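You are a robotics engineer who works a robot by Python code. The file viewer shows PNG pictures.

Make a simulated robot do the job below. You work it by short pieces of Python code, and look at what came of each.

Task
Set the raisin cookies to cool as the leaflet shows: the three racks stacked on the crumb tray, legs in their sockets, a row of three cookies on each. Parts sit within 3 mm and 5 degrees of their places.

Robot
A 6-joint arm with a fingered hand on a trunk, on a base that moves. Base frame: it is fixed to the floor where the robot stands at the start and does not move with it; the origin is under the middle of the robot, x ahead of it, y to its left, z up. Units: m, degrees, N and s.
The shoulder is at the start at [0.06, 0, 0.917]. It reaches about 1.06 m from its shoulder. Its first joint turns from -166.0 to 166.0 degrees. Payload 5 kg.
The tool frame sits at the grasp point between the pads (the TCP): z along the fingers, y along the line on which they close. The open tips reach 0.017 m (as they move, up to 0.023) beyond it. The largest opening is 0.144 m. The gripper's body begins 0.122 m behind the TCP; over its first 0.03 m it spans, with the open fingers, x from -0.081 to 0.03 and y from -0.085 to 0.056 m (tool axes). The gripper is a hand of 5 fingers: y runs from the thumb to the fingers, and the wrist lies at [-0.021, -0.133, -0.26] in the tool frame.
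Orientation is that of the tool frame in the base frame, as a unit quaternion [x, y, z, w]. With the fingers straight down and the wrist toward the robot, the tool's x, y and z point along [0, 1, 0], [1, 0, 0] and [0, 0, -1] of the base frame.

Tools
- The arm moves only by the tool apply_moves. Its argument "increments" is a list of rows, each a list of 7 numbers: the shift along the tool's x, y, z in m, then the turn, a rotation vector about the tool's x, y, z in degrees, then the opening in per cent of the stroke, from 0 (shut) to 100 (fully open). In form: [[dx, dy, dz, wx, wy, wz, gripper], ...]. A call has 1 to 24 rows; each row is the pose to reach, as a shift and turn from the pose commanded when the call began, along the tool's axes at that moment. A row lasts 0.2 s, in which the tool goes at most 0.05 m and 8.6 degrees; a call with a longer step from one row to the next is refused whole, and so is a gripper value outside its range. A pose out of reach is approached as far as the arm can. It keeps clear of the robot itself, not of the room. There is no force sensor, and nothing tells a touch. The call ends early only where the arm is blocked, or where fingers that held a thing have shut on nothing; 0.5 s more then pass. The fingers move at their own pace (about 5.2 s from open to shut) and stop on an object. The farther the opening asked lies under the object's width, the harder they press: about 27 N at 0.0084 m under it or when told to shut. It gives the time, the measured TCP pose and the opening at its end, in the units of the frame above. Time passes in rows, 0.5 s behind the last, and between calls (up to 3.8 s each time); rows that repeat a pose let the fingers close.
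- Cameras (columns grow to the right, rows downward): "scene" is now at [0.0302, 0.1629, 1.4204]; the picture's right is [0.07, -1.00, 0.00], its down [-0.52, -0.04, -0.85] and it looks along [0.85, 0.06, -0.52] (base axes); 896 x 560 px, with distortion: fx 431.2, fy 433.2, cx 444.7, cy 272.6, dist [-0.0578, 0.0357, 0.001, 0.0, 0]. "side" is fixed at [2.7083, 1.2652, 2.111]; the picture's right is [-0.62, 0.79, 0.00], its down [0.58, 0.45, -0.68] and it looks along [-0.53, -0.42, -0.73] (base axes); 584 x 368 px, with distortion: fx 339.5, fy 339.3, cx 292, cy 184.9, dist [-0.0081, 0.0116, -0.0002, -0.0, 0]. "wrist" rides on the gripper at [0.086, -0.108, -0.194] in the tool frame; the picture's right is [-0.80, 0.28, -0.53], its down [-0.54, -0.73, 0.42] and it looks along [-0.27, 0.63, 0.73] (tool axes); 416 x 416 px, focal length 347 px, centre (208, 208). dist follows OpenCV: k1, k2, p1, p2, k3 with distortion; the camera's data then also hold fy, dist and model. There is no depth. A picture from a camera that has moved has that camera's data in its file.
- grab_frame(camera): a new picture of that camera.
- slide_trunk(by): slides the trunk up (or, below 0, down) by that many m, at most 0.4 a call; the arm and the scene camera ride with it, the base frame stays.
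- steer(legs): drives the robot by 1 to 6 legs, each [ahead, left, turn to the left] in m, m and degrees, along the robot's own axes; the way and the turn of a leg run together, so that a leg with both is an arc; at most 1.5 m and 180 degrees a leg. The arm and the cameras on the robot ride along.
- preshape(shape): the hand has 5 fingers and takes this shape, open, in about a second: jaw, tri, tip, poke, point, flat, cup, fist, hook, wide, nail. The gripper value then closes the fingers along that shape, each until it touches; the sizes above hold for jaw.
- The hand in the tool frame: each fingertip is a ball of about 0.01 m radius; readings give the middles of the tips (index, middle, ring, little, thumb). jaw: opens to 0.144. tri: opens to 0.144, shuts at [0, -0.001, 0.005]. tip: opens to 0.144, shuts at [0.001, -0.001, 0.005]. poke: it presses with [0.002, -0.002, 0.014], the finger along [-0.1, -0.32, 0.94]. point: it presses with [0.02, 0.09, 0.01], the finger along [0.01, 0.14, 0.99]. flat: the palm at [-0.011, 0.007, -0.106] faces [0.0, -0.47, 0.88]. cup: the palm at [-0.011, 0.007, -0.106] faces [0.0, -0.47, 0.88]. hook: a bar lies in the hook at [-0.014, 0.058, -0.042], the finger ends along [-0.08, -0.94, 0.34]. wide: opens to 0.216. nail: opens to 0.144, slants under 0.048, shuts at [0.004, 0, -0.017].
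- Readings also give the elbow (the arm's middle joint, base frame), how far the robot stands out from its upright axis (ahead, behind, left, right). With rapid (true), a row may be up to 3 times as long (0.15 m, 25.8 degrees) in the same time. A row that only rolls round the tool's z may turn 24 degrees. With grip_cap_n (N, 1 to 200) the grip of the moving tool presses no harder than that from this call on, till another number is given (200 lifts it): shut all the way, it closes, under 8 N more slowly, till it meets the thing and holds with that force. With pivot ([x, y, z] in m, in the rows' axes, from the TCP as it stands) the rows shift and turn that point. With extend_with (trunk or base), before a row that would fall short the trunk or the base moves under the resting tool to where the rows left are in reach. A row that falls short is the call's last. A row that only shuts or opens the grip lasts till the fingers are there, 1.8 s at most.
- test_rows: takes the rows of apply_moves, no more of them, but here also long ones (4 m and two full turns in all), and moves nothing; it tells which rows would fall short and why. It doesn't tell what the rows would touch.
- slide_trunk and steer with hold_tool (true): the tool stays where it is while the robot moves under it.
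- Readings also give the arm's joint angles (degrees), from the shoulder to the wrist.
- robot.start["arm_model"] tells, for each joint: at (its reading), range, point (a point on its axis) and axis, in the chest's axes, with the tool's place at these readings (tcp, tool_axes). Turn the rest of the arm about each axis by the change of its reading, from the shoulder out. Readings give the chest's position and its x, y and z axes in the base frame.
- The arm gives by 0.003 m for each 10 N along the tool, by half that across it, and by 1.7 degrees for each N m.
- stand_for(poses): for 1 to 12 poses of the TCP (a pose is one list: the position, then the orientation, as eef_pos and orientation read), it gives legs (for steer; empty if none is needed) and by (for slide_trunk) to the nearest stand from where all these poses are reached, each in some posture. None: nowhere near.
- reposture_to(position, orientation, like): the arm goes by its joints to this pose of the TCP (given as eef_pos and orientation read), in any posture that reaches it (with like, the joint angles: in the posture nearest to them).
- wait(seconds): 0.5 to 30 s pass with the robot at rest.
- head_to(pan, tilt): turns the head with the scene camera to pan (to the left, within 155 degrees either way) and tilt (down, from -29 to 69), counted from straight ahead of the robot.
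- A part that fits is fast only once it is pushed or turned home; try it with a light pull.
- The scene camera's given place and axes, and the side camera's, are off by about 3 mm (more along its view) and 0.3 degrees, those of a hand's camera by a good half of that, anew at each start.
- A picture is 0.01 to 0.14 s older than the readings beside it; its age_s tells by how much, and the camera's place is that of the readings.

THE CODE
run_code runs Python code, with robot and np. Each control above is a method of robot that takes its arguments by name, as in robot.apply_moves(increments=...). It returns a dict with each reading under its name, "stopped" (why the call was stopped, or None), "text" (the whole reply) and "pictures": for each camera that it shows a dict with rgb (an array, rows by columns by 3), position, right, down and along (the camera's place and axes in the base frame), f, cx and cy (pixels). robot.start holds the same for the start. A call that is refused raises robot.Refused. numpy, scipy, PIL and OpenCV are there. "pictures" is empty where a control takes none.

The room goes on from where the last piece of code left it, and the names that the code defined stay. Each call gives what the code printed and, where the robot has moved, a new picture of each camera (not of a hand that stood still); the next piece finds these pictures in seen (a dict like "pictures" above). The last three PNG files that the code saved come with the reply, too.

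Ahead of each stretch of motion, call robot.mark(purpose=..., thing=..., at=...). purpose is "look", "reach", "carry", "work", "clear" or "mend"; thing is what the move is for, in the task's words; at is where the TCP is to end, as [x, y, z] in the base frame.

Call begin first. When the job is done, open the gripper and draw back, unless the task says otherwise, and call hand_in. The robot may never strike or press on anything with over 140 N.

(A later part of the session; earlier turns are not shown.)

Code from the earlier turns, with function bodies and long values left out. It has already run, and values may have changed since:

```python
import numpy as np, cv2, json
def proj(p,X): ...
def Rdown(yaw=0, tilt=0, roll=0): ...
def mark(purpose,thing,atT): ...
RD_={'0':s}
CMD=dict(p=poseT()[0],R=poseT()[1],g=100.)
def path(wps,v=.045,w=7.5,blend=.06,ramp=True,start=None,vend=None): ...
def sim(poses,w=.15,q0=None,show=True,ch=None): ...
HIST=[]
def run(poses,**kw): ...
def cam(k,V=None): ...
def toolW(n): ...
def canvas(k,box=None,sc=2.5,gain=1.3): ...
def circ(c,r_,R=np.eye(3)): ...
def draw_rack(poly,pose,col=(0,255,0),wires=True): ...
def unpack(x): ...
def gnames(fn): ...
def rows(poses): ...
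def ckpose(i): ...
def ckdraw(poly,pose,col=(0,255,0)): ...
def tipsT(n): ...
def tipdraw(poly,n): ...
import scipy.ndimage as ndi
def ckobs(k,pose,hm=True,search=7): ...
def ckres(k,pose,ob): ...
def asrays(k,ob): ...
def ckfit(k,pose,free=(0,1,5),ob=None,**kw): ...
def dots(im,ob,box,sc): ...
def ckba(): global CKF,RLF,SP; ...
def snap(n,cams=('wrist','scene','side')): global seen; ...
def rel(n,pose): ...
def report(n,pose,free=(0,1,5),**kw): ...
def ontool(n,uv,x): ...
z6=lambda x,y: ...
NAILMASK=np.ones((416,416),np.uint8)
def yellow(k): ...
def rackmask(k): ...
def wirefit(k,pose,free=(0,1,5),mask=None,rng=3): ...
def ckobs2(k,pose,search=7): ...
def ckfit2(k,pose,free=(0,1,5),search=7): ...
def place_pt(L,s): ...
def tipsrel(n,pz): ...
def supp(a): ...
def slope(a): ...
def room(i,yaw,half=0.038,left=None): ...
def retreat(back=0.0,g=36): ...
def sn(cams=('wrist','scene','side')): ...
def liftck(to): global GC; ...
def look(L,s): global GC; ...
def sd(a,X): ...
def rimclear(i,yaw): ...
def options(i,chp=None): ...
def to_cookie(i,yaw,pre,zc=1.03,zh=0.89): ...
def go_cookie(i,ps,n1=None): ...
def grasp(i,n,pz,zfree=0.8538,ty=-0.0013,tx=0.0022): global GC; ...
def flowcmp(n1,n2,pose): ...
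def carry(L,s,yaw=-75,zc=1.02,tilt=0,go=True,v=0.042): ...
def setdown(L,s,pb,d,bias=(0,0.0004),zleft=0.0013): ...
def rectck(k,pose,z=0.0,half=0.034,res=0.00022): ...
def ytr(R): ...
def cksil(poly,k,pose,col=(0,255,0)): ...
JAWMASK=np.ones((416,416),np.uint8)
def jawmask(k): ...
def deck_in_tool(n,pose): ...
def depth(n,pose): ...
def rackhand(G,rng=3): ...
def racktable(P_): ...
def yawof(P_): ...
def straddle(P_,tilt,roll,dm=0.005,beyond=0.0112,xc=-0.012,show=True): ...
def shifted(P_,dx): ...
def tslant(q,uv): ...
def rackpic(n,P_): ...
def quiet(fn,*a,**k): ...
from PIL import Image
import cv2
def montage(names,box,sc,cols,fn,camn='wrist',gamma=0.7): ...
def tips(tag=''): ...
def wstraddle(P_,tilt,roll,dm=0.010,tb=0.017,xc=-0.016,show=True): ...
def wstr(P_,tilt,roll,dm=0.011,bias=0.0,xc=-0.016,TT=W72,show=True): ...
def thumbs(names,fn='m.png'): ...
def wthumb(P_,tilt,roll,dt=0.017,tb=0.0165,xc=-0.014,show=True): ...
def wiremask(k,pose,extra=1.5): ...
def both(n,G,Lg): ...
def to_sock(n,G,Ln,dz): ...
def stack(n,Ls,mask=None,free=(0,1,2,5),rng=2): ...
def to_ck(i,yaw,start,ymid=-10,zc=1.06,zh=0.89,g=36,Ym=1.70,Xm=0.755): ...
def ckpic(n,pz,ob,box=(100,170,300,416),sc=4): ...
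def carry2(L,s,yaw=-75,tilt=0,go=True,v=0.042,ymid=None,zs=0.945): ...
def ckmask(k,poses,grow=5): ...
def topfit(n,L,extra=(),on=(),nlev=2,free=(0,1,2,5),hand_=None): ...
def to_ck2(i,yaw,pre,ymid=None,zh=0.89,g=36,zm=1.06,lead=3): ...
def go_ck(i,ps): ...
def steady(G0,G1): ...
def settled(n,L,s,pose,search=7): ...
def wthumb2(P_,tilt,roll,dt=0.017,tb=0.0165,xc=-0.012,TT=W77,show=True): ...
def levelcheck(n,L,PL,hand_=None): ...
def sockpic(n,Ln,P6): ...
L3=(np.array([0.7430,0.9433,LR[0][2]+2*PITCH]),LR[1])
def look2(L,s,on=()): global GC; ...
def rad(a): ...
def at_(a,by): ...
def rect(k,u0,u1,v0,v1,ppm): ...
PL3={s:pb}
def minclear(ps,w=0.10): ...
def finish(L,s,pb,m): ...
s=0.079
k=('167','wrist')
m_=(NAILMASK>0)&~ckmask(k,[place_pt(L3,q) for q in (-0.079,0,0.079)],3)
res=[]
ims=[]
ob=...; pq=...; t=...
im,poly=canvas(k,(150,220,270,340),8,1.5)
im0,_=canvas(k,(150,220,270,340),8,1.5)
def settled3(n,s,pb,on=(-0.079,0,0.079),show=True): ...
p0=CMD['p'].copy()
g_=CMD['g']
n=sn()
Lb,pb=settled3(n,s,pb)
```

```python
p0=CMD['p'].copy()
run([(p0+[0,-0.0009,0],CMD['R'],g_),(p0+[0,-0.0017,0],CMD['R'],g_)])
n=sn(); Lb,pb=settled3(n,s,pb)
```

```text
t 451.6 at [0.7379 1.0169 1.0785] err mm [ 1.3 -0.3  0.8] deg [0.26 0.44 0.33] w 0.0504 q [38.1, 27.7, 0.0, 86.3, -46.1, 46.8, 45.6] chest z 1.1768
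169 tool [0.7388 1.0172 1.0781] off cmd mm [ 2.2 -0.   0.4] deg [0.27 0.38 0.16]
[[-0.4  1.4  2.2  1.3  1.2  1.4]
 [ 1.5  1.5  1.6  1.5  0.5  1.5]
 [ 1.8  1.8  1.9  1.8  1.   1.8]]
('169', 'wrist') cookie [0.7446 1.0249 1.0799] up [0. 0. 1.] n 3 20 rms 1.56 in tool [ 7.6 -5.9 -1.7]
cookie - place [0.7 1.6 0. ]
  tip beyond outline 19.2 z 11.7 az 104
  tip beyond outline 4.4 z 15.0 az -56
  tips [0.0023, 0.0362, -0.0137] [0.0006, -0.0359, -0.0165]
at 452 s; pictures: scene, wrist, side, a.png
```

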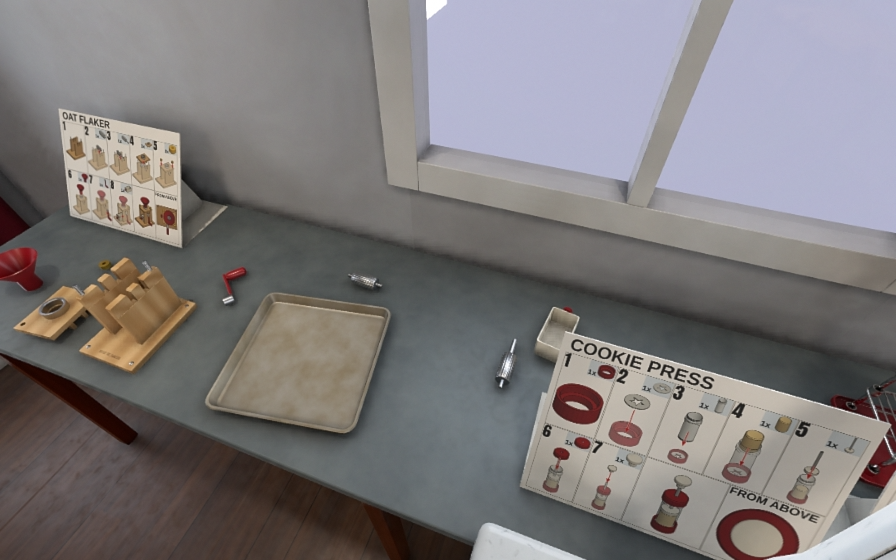

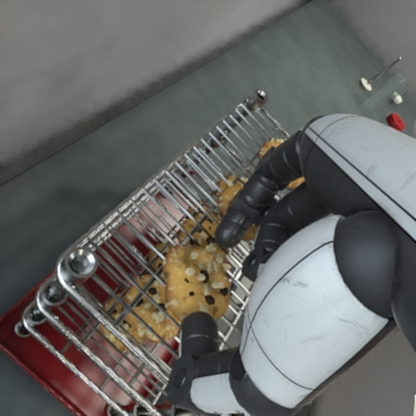

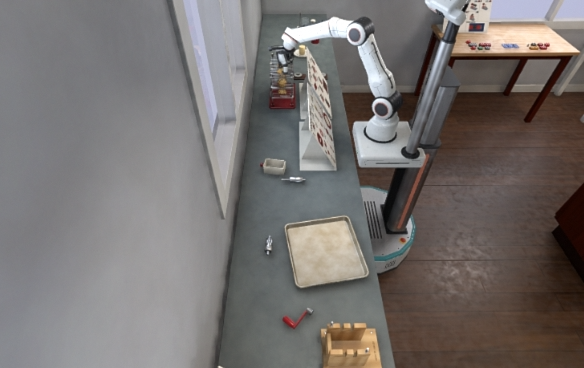

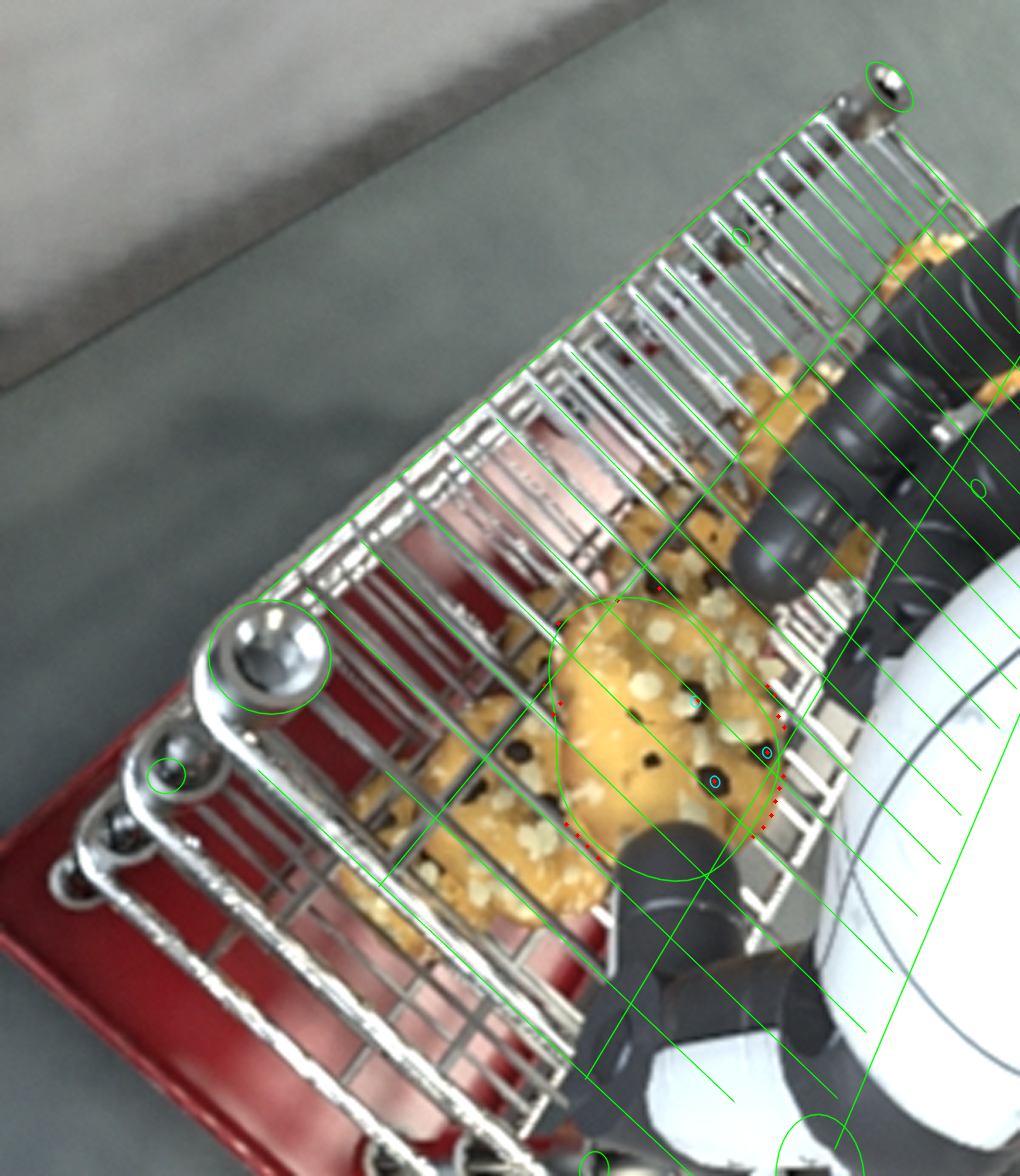

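```python
y0=np.degrees(np.arctan2(pb[1][1,0],pb[1][0,0]))
p0=CMD['p'].copy()
run([(p0+[-0.0001,-0.0007,0],CMD['R'],g_),(p0+[-0.0002,-0.0013,0],CMD['R'],g_)])
n=sn(); Lb,pb=settled3(n,s,pb); print(y0,np.degrees(np.arctan2(pb[1][1,0],pb[1][0,0])))
```

```text
t 452.1 at [0.7371 1.0156 1.0785] err mm [ 0.7 -0.4  0.8] deg [0.16 0.38 0.33] w 0.0504 q [38.2, 27.8, 0.0, 86.3, -46.0, 46.7, 45.4] chest z 1.1768
170 tool [0.7374 1.0156 1.0795] off cmd mm [ 1.  -0.4  1.8] deg [0.1  0.4  0.21]
[[0.5 0.5 0.5 0.5 1.4 0.5]
 [2.1 2.1 2.1 2.1 2.1 2.1]
 [1.1 1.  1.1 1.1 1.  1.1]]
('170', 'wrist') cookie [0.7437 1.0217 1.0791] up [0. 0. 1.] n 3 18 rms 1.25 in tool [ 7.6 -4.3  0.4]
cookie - place [ 0.7 -2.2  0. ]
  tip beyond outline 16.3 z 13.9 az 104
  tip beyond outline 6.0 z 17.1 az -56
  tips [0.002, 0.0348, -0.0136] [0.0006, -0.0359, -0.0165]
173.89584209613398 173.50439095363782
at 452 s; pictures: scene, wrist, side, a.png
```

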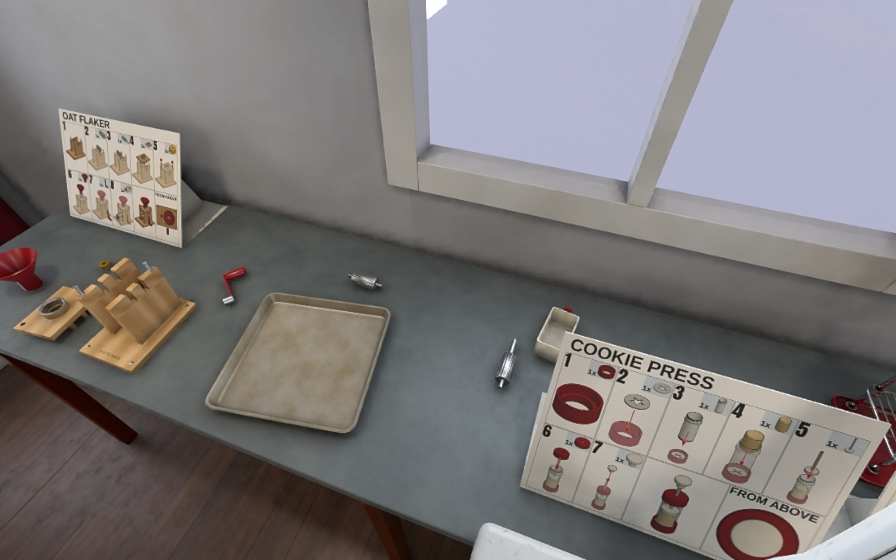

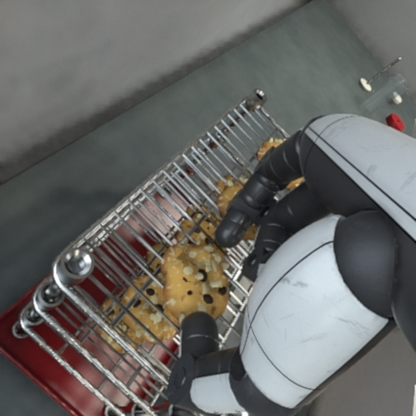

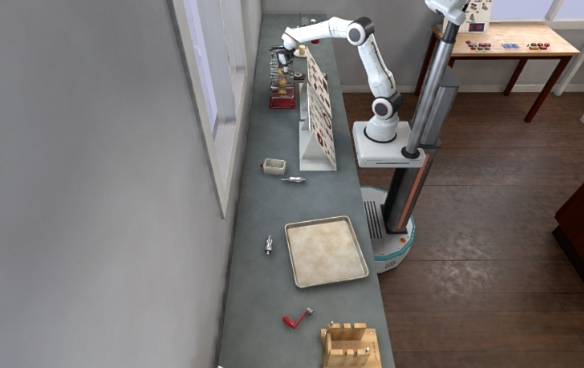

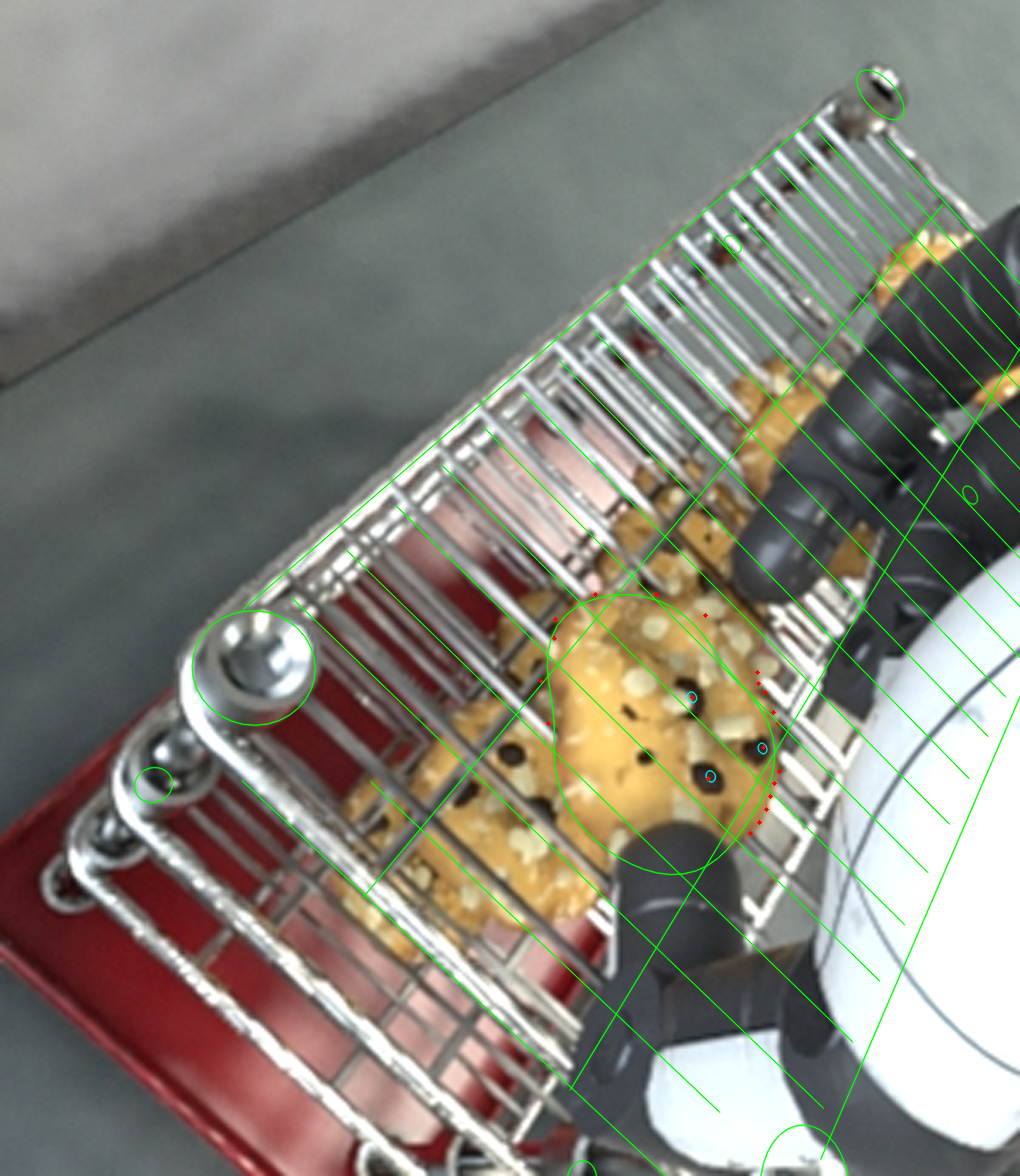

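```python
import io,contextlib
def settled4(n,s,pb,on=(-0.079,0,0.079),mask=None):
    k=(str(n),'wrist'); m_=((NAILMASK>0) if mask is None else mask)&~ckmask(k,[place_pt(L3,q) for q in on],3); res=[]
    for dx in (0,0.001):
        for dy in (-0.001,0.0003,0.0016,0.003):
            for dz in (0.0005,0.0025):
                f=io.StringIO()
                with contextlib.redirect_stdout(f): q=wirefit(k,(L3[0]+[dx,dy,dz],L3[1]),free=(0,1,2),mask=m_,rng=0)[0]
                res.append(np.r_[q,float(f.getvalue().split('score')[1].split()[0])])
    res=np.array(res); res=res[np.argsort(-res[:,3])]; print(np.round(np.c_[(res[:,:3]-L3[0])*1e3,res[:,3]],2).T)
    good=res[res[:,3]>res[0,3]-0.08]
    Lq=(np.median(good[:,:3],0),L3[1]); t=place_pt(Lq,s)
    pq,ob=ckfit2(k,(np.r_[pb[0][:2],t[2]],pb[1]),search=7); print('cookie - place',np.round((pq[0]-t)*1e3,1)); tipsrel(n,pq)
    im,poly=canvas(k,(0,70,300,416),3.4,1.5); ckdraw(poly,pq); dots(im,ob,(0,70,300,416),3.4); draw_rack(poly,Lq); Image.fromarray(im).save('a.png')
    return Lq,pq
Lb,pb=settled4(n,s,pb)
```

```text
[[ 6.13  1.81  1.81  1.5   1.45  1.41  1.42  1.46  1.65 -0.64  0.46  0.46  0.46  0.47  1.51  1.37]
 [ 2.27  2.02  1.99  1.94  2.17  1.95  1.95  2.15  1.95  1.97  2.07  2.08  2.08  2.06  2.18  2.06]
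 [ 4.03  3.85  3.84  3.79  3.98  3.8   3.8   3.98  3.79  3.82  1.05  1.06  1.06  1.05  1.2   1.02]
 [ 1.04  1.03  1.02  1.02  1.02  1.02  1.01  1.01  1.01  0.99  0.64  0.64  0.64  0.62  0.62  0.62]]
('170', 'wrist') cookie [0.7446 1.0238 1.0819] up [0. 0. 1.] n 2 17 rms 1.23 in tool [ 9.  -6.1 -2.4]
cookie - place [ 0.6 -0.   0. ]
  tip beyond outline 18.2 z 11.1 az 103
  tip beyond outline 4.5 z 14.3 az -51
  tips [0.002, 0.0348, -0.0136] [0.0006, -0.0359, -0.0165]
at 452 s; pictures: a.png
```

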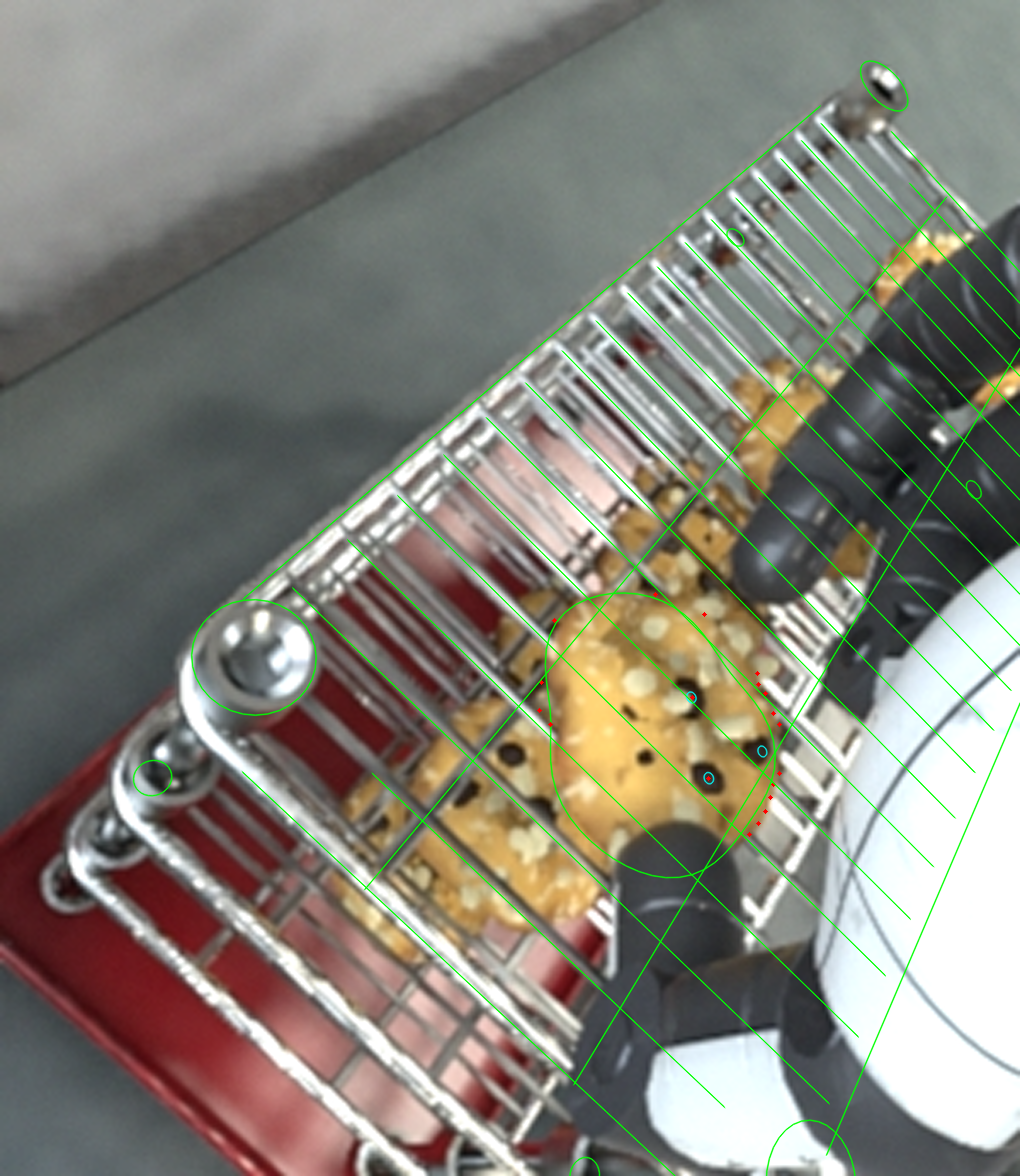

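```python
PL3[0.079]=pb
c=cam((str(n),'wrist')); p_t,R_t=toolW(n)
def camat(p,R):
    cc=dict(c); Q=R@R_t.T
    cc['position']=p+Q@(np.array(c['position'])-p_t)
    for a in ('right','down','along'): cc[a]=Q@np.array(c[a])
    return cc
free=(JAWMASK>0)&(NAILMASK>0); dist=ndi.distance_transform_edt(np.pad(free,1))[1:-1,1:-1]
out=[]
for yaw in (-75,-80,-85,-90):
    for X in (0.70,0.72,0.74,0.75):
        for Y in (1.0,1.03,1.06,1.09):
            for Z in (1.13,1.15,1.17,1.19):
                cc=camat(np.array([X,Y,Z]),Rdown(yaw,0)); mn=1e9
                for q in PL3:
                    U=proj(cc,circ(place_pt(L3,q),0.028,np.eye(3)))
                    if U.min()<0 or U.max()>415: mn=-1; break
                    mn=min(mn,dist[U[:,1].astype(int),U[:,0].astype(int)].min())
                out.append((yaw,X,Y,Z,mn))
out=np.array(out); print(out[out[:,4]>3][:80])
Image.fromarray(np.hstack([(JAWMASK>0),(NAILMASK>0)]).astype(np.uint8)*255).save('a.png')
```

```text
[[-80.       0.7      1.       1.19     7.    ]
 [-85.       0.7      1.       1.15     6.3246]
 [-85.       0.7      1.       1.17    11.1803]
 [-85.       0.7      1.       1.19    17.088 ]
 [-85.       0.7      1.03     1.13     4.2426]
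 [-85.       0.7      1.03     1.15     5.6569]
 [-85.       0.7      1.03     1.17     9.434 ]
 [-85.       0.7      1.03     1.19    13.8924]
 [-85.       0.7      1.06     1.15     6.7082]
 [-85.       0.7      1.06     1.17    10.8167]
 [-85.       0.7      1.06     1.19    12.083 ]
 [-85.       0.7      1.09     1.15     5.    ]
 [-85.       0.7      1.09     1.17     9.8489]
 [-85.       0.7      1.09     1.19    14.7648]
 [-90.       0.7      1.       1.13    11.6619]
 [-90.       0.7      1.       1.15    17.    ]
 [-90.       0.7      1.       1.17    21.4709]
 [-90.       0.7      1.       1.19    27.2029]
 [-90.       0.7      1.03     1.13    13.    ]
 [-90.       0.7      1.03     1.15    18.6011]
 [-90.       0.7      1.03     1.17    21.9317]
 [-90.       0.7      1.03     1.19    25.4951]
 [-90.       0.7      1.06     1.13    10.7703]
 [-90.       0.7      1.06     1.15    16.1245]
 [-90.       0.7      1.06     1.17    22.3607]
 [-90.       0.7      1.06     1.19    25.9422]
 [-90.       0.7      1.09     1.13    12.0416]
 [-90.       0.7      1.09     1.15    16.1245]
 [-90.       0.7      1.09     1.17    21.4709]
 [-90.       0.7      1.09     1.19    25.4951]
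 [-90.       0.72     1.       1.17     4.4721]
 [-90.       0.72     1.       1.19    11.4018]
 [-90.       0.72     1.03     1.17     5.    ]
 [-90.       0.72     1.03     1.19     9.8489]
 [-90.       0.72     1.06     1.17     7.0711]
 [-90.       0.72     1.06     1.19    10.2956]
 [-90.       0.72     1.09     1.17     4.    ]
 [-90.       0.72     1.09     1.19     9.2195]]
at 452 s; pictures: a.png
```

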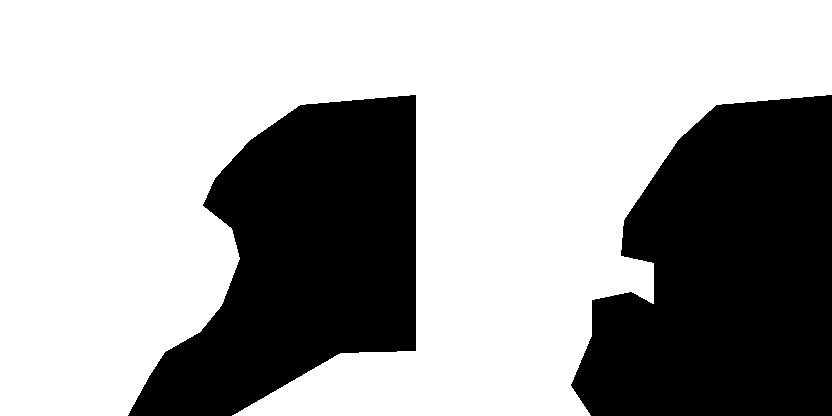

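```python
pre=retreat(-0.005,38); p,R,g0=pre[-1]
goal=np.array([0.712,1.05,1.165])
ps=pre+path([(np.r_[p[:2],p[2]+0.025],R,60),(goal,Rdown(-89,0),100)],start=(p,R,g0),v=0.015)
print(len(ps)); sim(ps,0.144,show=True); print([round(float(q[2])) for q in ps])
print(robot.test_rows(increments=rows(ps))['text'][:400])
```

```text
10
0 [0.736 1.019 1.08 ] [ 38.  27.   0.  87. -46.  46.  47.] 0.0 (0.086, 'towerleaf', 156)
1 [0.735 1.021 1.084] [ 38.  27.   0.  88. -46.  47.  46.] 0.0 (0.087, 'towerleaf', 156)
2 [0.735 1.021 1.094] [ 38.  26.   0.  87. -46.  48.  45.] 0.0 (0.092, 'towerleaf', 156)
3 [0.735 1.021 1.102] [ 38.  26.   0.  86. -46.  49.  44.] 0.0 (0.096, 'towerleaf', 149)
4 [0.733 1.023 1.115] [ 38.  25.   0.  86. -46.  51.  44.] 0.0 (0.094, 'towerleaf', 148)
5 [0.729 1.029 1.127] [ 37.  24.   0.  86. -48.  55.  46.] 0.0 (0.087, 'towerleaf', 148)
6 [0.725 1.034 1.139] [ 36.  23.   0.  85. -50.  58.  47.] 0.0 (0.083, 'towerleaf', 148)
7 [0.719 1.041 1.151] [ 35.  22.   0.  85. -52.  62.  49.] 0.0 (0.079, 'towerleaf', 148)
8 [0.715 1.047 1.16 ] [ 35.  21.   0.  85. -53.  65.  51.] 0.0 (0.077, 'towerleaf', 148)
9 [0.712 1.05  1.165] [ 34.  21.   0.  84. -54.  67.  52.] 0.0 (0.076, 'towerleaf', 148)
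rows 10 min clear (0.076, 'towerleaf', 148, 9) max joint step 3.9 ik err 0.0 end q [ 34.  21.   0.  84. -54.  67.  52.]
[35, 35, 38, 45, 58, 68, 78, 88, 96, 100]
every row is in reach
fingertips at the last pose, as now bent (base frame): [[1.24, 0.065, 1.179], [1.261, 0.102, 1.232], [1.251, 0.123, 1.244], [1.242, 0.137, 1.253], [1.294, 0.111, 1.181]]
at 452 s; pictures: scene, wrist, side
```

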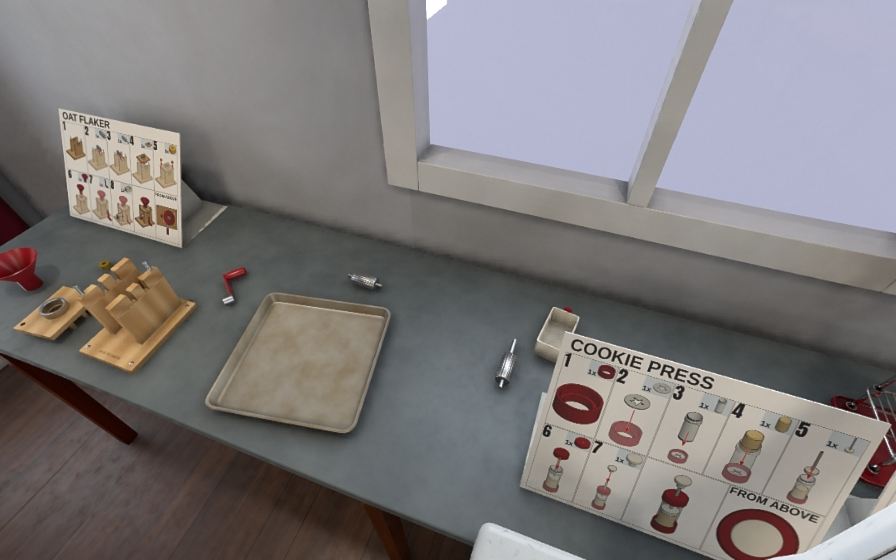

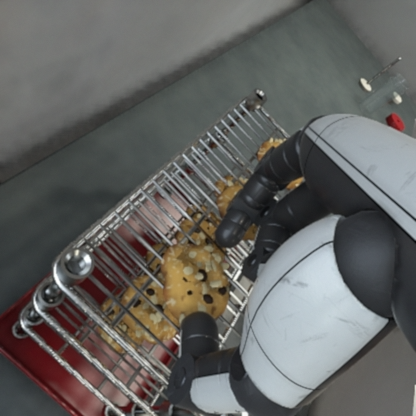

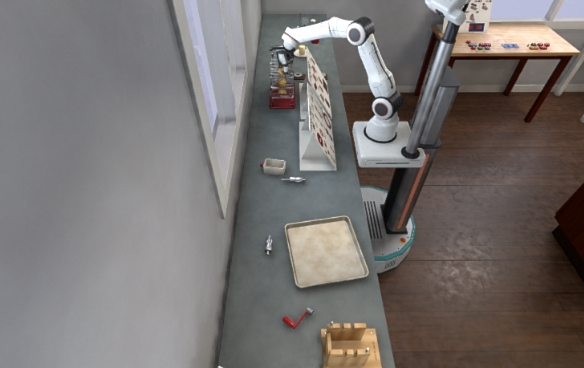

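```python
mark('clear','raisin cookie',goal)
run(ps)
n=sn(); Lq=levelcheck(n,L3,PL3,hand_=free)
```

```text
t 454.6 at [0.7124 1.0505 1.166 ] err mm [0.4 0.5 1. ] deg [-0.05  0.36 -0.13] w 0.1247 q [34.2, 20.9, 0.0, 83.7, -54.4, 67.7, 51.0] chest z 1.1767
171 tool [0.7131 1.049  1.1655] off cmd mm [ 1.1 -1.   0.5] deg [ 0.04  0.38 -0.04]
('171', 'wrist') wirefit [ 0.92 -0.48  0.19] score 1.073 949
('171', 'wrist') wirefit [-0.07 -0.2  -0.3  -0.02] score 1.079 950
[0.7439 0.9426 1.0089] 0.59
('171', 'wrist') cookie [0.7444 0.8577 1.0766] up [0. 0. 1.] n 2 39 rms 1.12 in tool [ 28.7 191.9  88.5]
-0.079 cookie - place [-0.3 -5.4  0. ]
('171', 'wrist') cookie [0.744  0.9417 1.0772] up [0. 0. 1.] n 3 25 rms 1.14 in tool [ 29.8 108.   88.1]
0.0 cookie - place [ 0.1 -0.4  0. ]
('171', 'wrist') cookie [0.7439 1.022  1.0777] up [0. 0. 1.] n 3 31 rms 1.11 in tool [31.  27.6 87.6]
0.079 cookie - place [0.8 0.9 0. ]
at 455 s; pictures: scene, wrist, side, a.png
```

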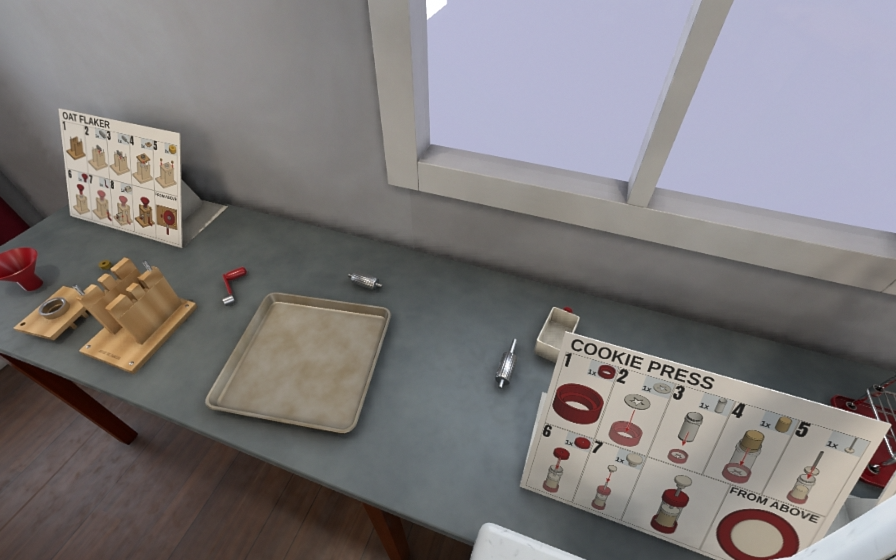

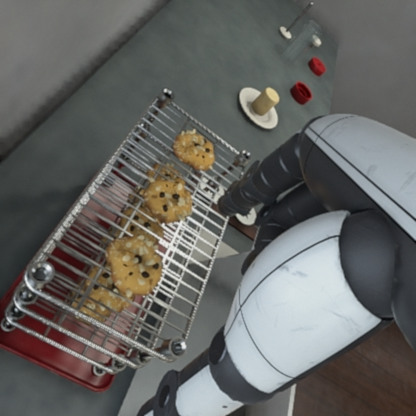

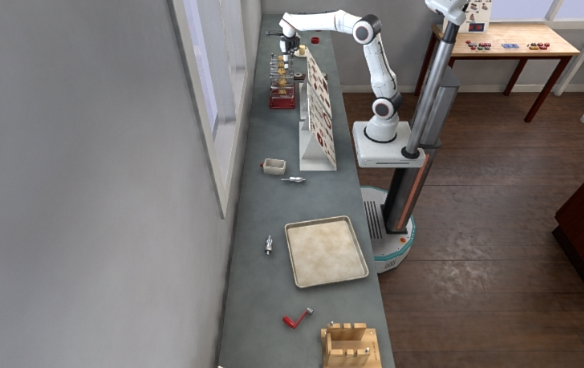

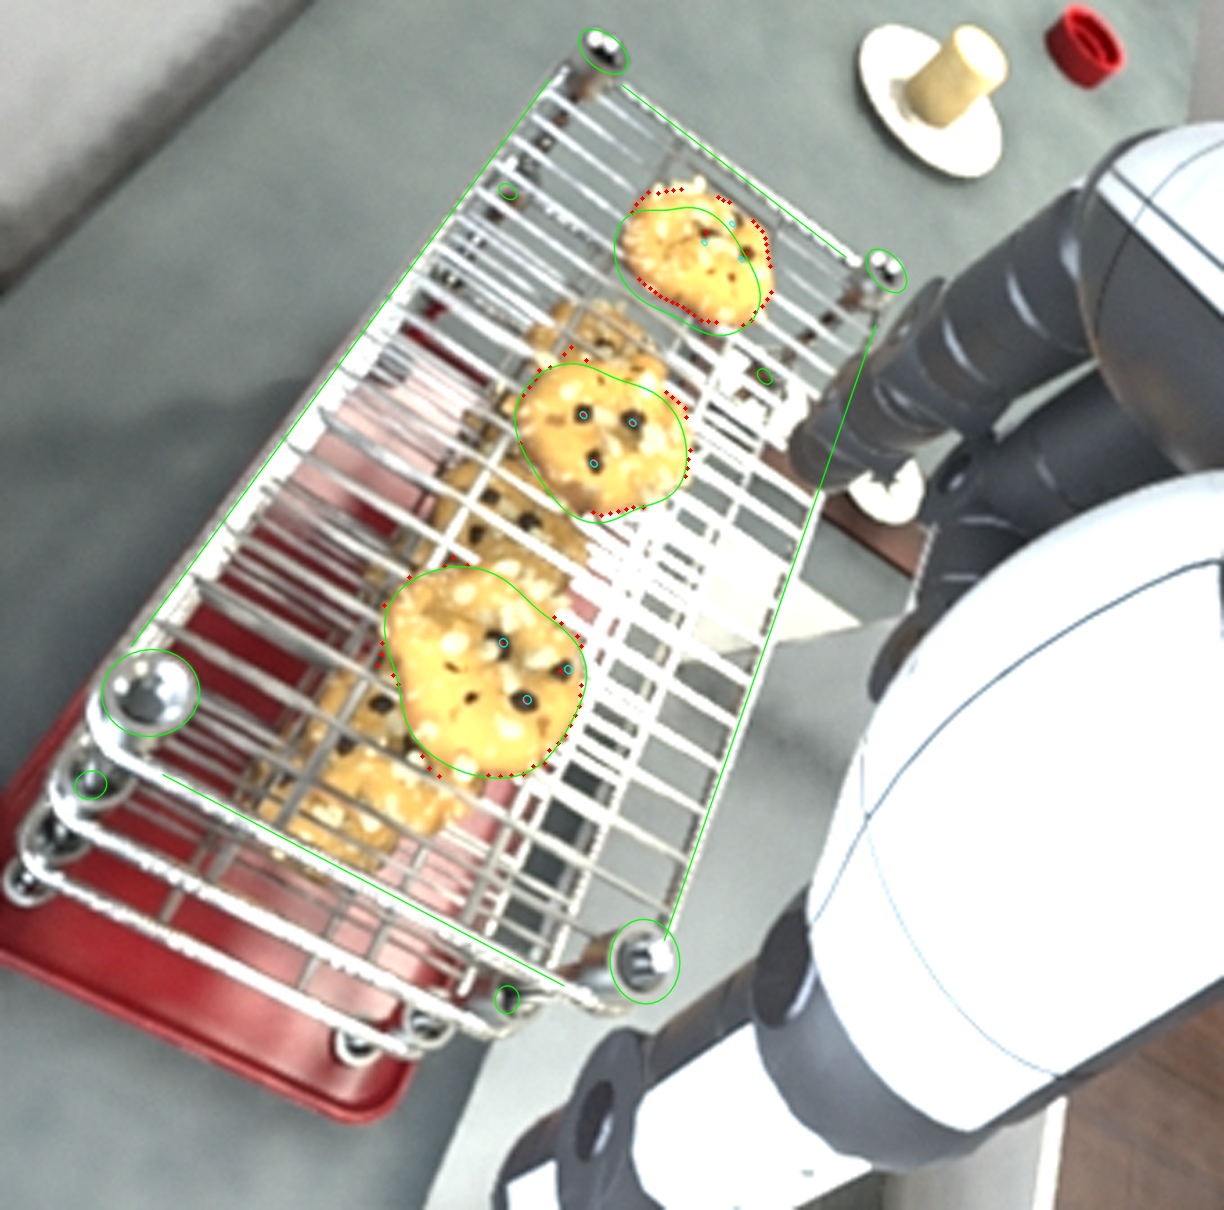

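```python
for q in range(140,172):
    try:
        p,R=toolW(q); print(q,np.round(p,4),RD_[q]['grip_width'])
    except Exception as e:
        try:
            p,R=toolW(str(q)); print(q,np.round(p,4),RD_[str(q)]['grip_width'])
        except Exception as e: print(q,'-',e)
print(type(n)); print(PL3[-0.079])
```

```text
140 [0.612  2.2279 0.8717] 0.042
141 [0.612  2.2279 0.8717] 0.042
142 [0.7373 1.7826 1.0955] 0.0415
143 [0.7406 0.8627 1.0846] 0.0415
144 [0.7393 0.8596 1.076 ] 0.0505
145 [0.7129 0.8684 1.0758] 0.0507
146 [0.713 0.872 1.076] 0.0505
147 [0.7358 0.8571 1.0775] 0.0502
148 [0.7364 0.8546 1.0751] 0.0501
149 [0.7537 1.3371 1.127 ] 0.0504
150 [0.4513 2.2036 0.8907] 0.0504
151 [0.4515 2.2032 0.8577] 0.0411
152 [0.4517 2.2005 0.872 ] 0.0404
153 [0.7393 0.941  1.087 ] 0.0393
154 [0.7407 0.9425 1.0746] 0.0398
155 [0.7422 0.9443 1.0758] 0.0499
156 [0.7428 0.938  1.0758] 0.0504
157 [0.7428 0.938  1.0758] 0.0504
158 [0.7416 0.9447 1.0751] 0.0507
159 [0.7414 0.9467 1.0754] 0.0506
160 [0.7552 1.3349 1.123 ] 0.0534
161 [0.5266 2.2286 0.8892] 0.0534
162 [0.5261 2.226  0.8585] 0.042
163 [0.5263 2.2266 0.8734] 0.0407
164 [0.5263 2.2266 0.8734] 0.0407
165 [0.739  1.0203 1.0863] 0.0406
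166 [0.7381 1.022  1.0781] 0.0406
167 [0.7377 1.0228 1.0767] 0.0504
168 [0.7378 1.0197 1.0782] 0.0504
169 [0.7388 1.0172 1.0781] 0.0504
170 [0.7374 1.0156 1.0795] 0.0504
171 [0.7131 1.049  1.1655] 0.1247
<class 'str'>
(array([0.7455, 0.863 , 1.0769]), array([[-0.6271,  0.779 ,  0.    ],
       [-0.779 , -0.6271,  0.    ],
       [ 0.    ,  0.    ,  1.    ]]))
at 455 s; pictures: none, as the robot has not moved
```

```python
n=sn()
ims=[]
for q in ('148','149','153','160','171',n):
    k=(q,'wrist'); m_=(NAILMASK>0)&(JAWMASK>0)&~ckmask(k,[place_pt(L3,z) for z in PL3],3)
    L_=wirefit(k,L3,free=(0,1,5),mask=m_,rng=3)
    t=place_pt(L_,-0.079); U=proj(cam(k),t[None])[0]; r=int(0.05*347/np.linalg.norm(t-np.array(cam(k)['position'])))
    box=(int(U[0])-r,int(U[1])-r,int(U[0])+r,int(U[1])+r); sc=600/(2*r)
    im,poly=canvas(k,box,sc,1.3); ckdraw(poly,(t,PL3[-0.079][1])); draw_rack(poly,L_,wires=False); ims.append(cv2.resize(im,(600,600)))
Image.fromarray(np.vstack([np.hstack(ims[:3]),np.hstack(ims[3:])])).save('a.png')
```

```text
172 tool [0.713  1.0491 1.1655] off cmd mm [ 1.  -0.9  0.5] deg [ 0.06  0.4  -0.02]
('148', 'wrist') wirefit [ 2.27 -0.03 -0.55] score 0.864 323
code129:24: RuntimeWarning: Mean of empty slice.
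  X,D,Rr,Xw=X[ok],D[ok],Rr[ok],Xw[ok]; N=np.cross(D@pose[1].T,Xw-o); N/=np.linalg.norm(N,axis=1)[:,None]; piv=Xw.mean(0)
numpy/_core/_methods.py:136: RuntimeWarning: invalid value encountered in divide
  ret = um.true_divide(
('149', 'wrist') wirefit [-3. -3.  0.] score nan 0
Traceback (most recent call last):
  File "code278", line 6, in <module>
    t=place_pt(L_,-0.079); U=proj(cam(k),t[None])[0]; r=int(0.05*347/np.linalg.norm(t-np.array(cam(k)['position'])))
                                                        ~~~^^^^^^^^^^^^^^^^^^^^^^^^^^^^^^^^^^^^^^^^^^^^^^^^^^^^^^^^^
ValueError: cannot convert float NaN to integer
at 455 s; pictures: none, as the robot has not moved
```

```python
ims=[]
for q in ('148','153','155','156','165',n):
    k=(q,'wrist'); m_=(NAILMASK>0)&(JAWMASK>0)&~ckmask(k,[place_pt(L3,z) for z in PL3],3)
    L_=wirefit(k,L3,free=(0,1,2),mask=m_,rng=3)
    t=place_pt(L_,-0.079); U=proj(cam(k),t[None])[0]; r=int(0.055*347/np.linalg.norm(t-np.array(cam(k)['position'])))
    box=(int(U[0])-r,int(U[1])-r,int(U[0])+r,int(U[1])+r); sc=640/(2*r)
    im,poly=canvas(k,box,sc,1.3); ckdraw(poly,(t,PL3[-0.079][1])); draw_rack(poly,L_,wires=False); ims.append(cv2.resize(im,(640,640)))
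Image.fromarray(np.vstack([np.hstack(ims[:3]),np.hstack(ims[3:])])).save('a.png')
```

```text
('148', 'wrist') wirefit [ 2.41 -0.13  0.02] score 0.845 323
('153', 'wrist') wirefit [ 0.38 -0.23  0.96] score 1.009 472
('155', 'wrist') wirefit [ 1.26 -0.03  0.96] score 0.969 435
('156', 'wrist') wirefit [-0.27  0.41  0.41] score 1.067 428
('165', 'wrist') wirefit [0.24 1.55 0.72] score 1.056 441
('172', 'wrist') wirefit [ 0.75 -0.84 -0.47] score 1.019 950
at 455 s; pictures: a.png
```

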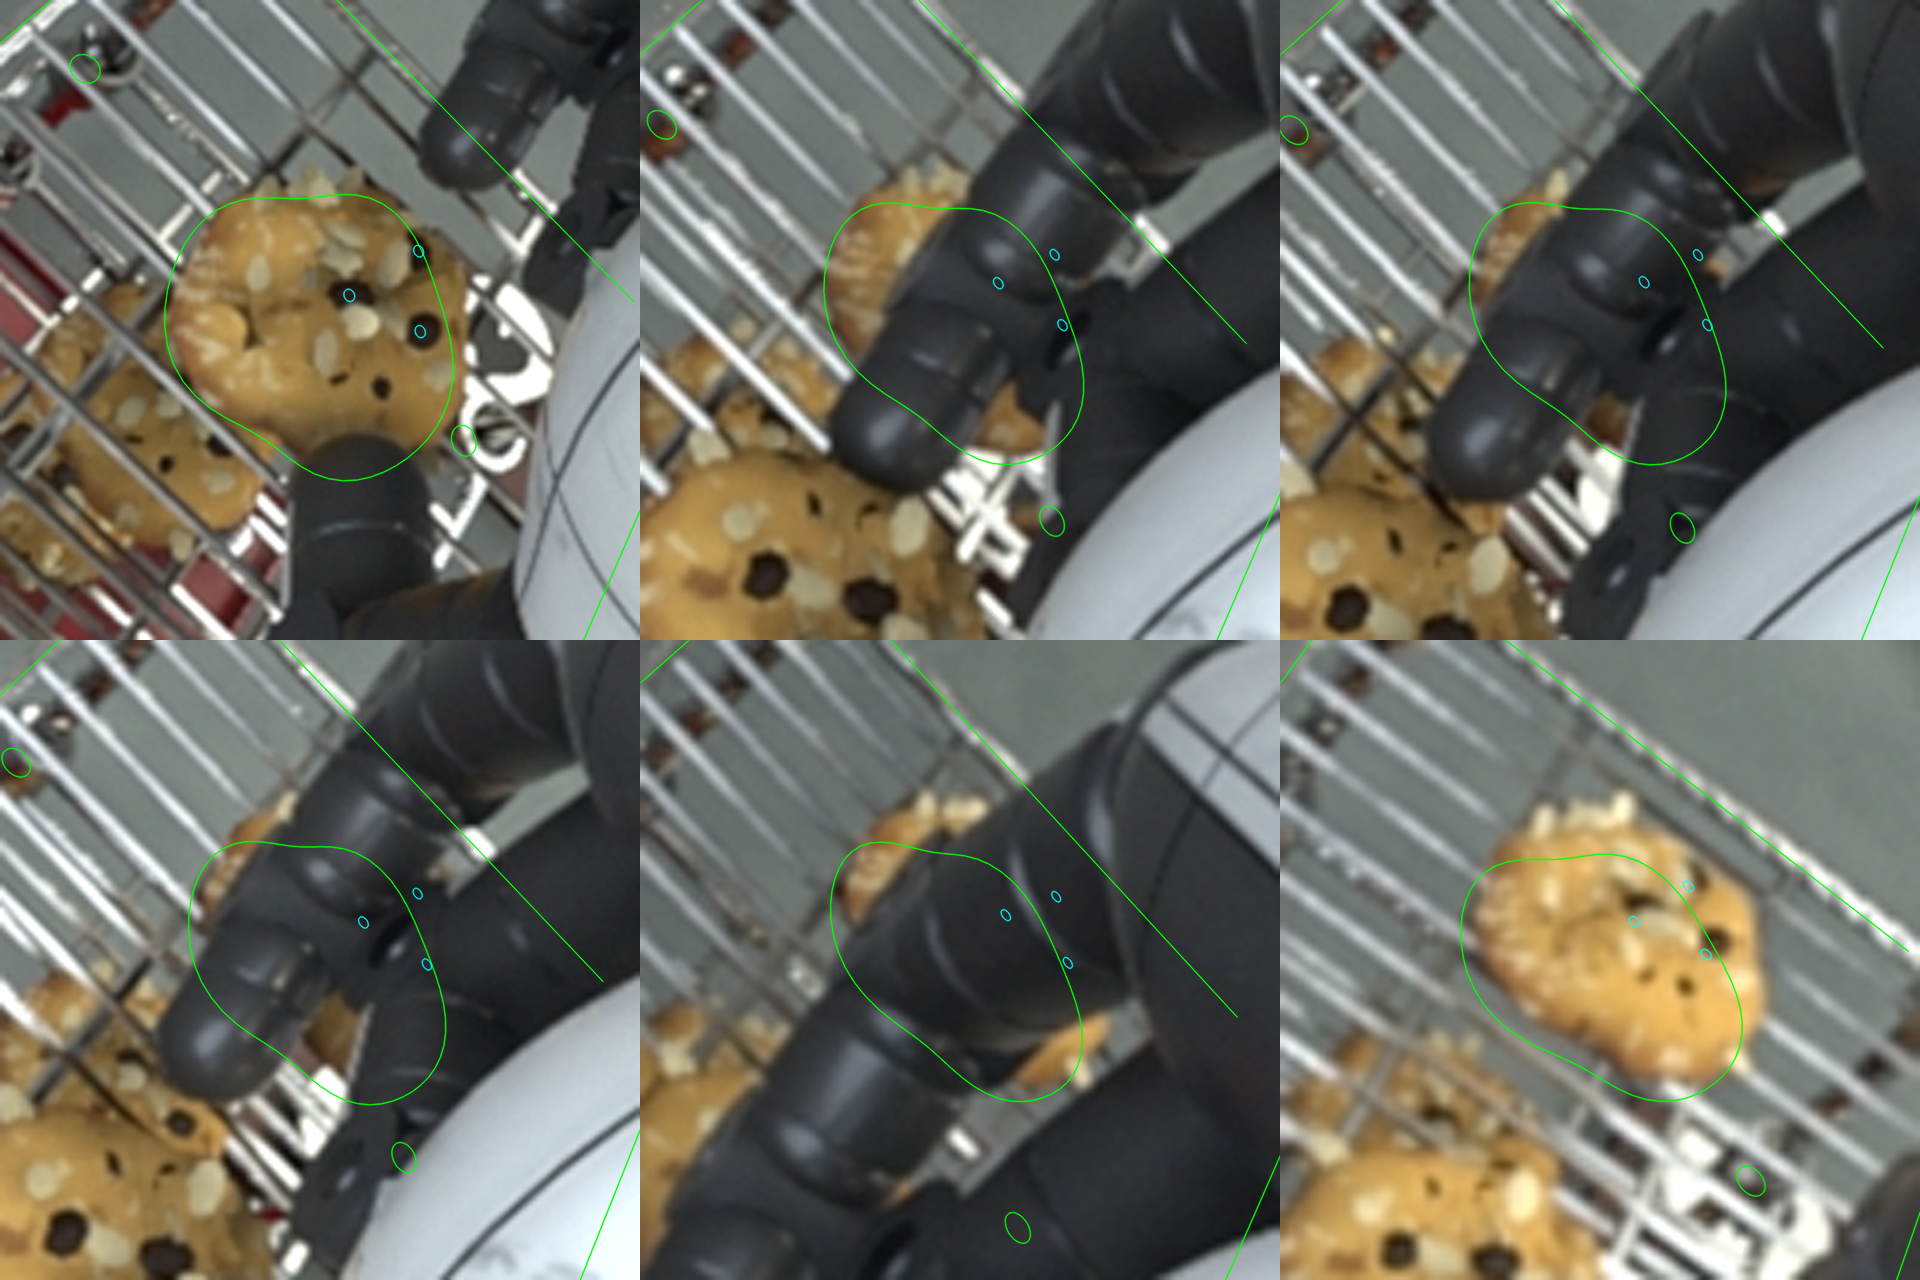

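```python
ims=[]
for q in ('155','158'):
    im,poly=canvas((q,'wrist'),(0,110,280,416),3.4,1.5); ims.append(im)
Image.fromarray(np.hstack(ims)).save('a.png')
g0_,g1_=[cv2.cvtColor(i,cv2.COLOR_RGB2GRAY).astype(np.float32) for i in ims]
g1_*=g0_.mean()/g1_.mean()
Image.fromarray(np.clip(np.dstack([g0_,g1_,g1_]),0,255).astype(np.uint8)).save('b.png')
for h in HIST[-22:]: print(np.round(h[0],4), h[2]['t'] if isinstance(h[2],dict) and 't' in h[2] else '')
```

```text
[0.4505 2.2053 0.89  ] 405.9
[0.4499 2.2024 0.8542] 408.6
[0.4499 2.2024 0.8717] 409.7
[0.7397 0.9432 1.086 ] 419.4
[0.7411 0.9442 1.0747] 420.0
[0.7421 0.945  1.0732] 420.5
[0.7421 0.945  1.0732] 421.8
[0.7424 0.9388 1.0742] 422.7
[0.7405 0.9458 1.0742] 423.8
[0.74   0.9476 1.0742] 424.6
[0.7523 1.3343 1.126 ] 428.3
[0.5267 2.2295 0.89  ] 434.3
[0.5255 2.2261 0.8551] 436.8
[0.5255 2.2261 0.8726] 437.8
[0.7369 1.0202 1.0873] 447.2
[0.7366 1.0212 1.0776] 448.0
[0.7366 1.0213 1.0757] 448.5
[0.7366 1.0213 1.0757] 449.8
[0.7366 1.0189 1.0777] 450.7
[0.7366 1.0172 1.0777] 451.6
[0.7364 1.0159 1.0777] 452.1
[0.712 1.05  1.165] 454.6
at 455 s; pictures: a.png, b.png
```

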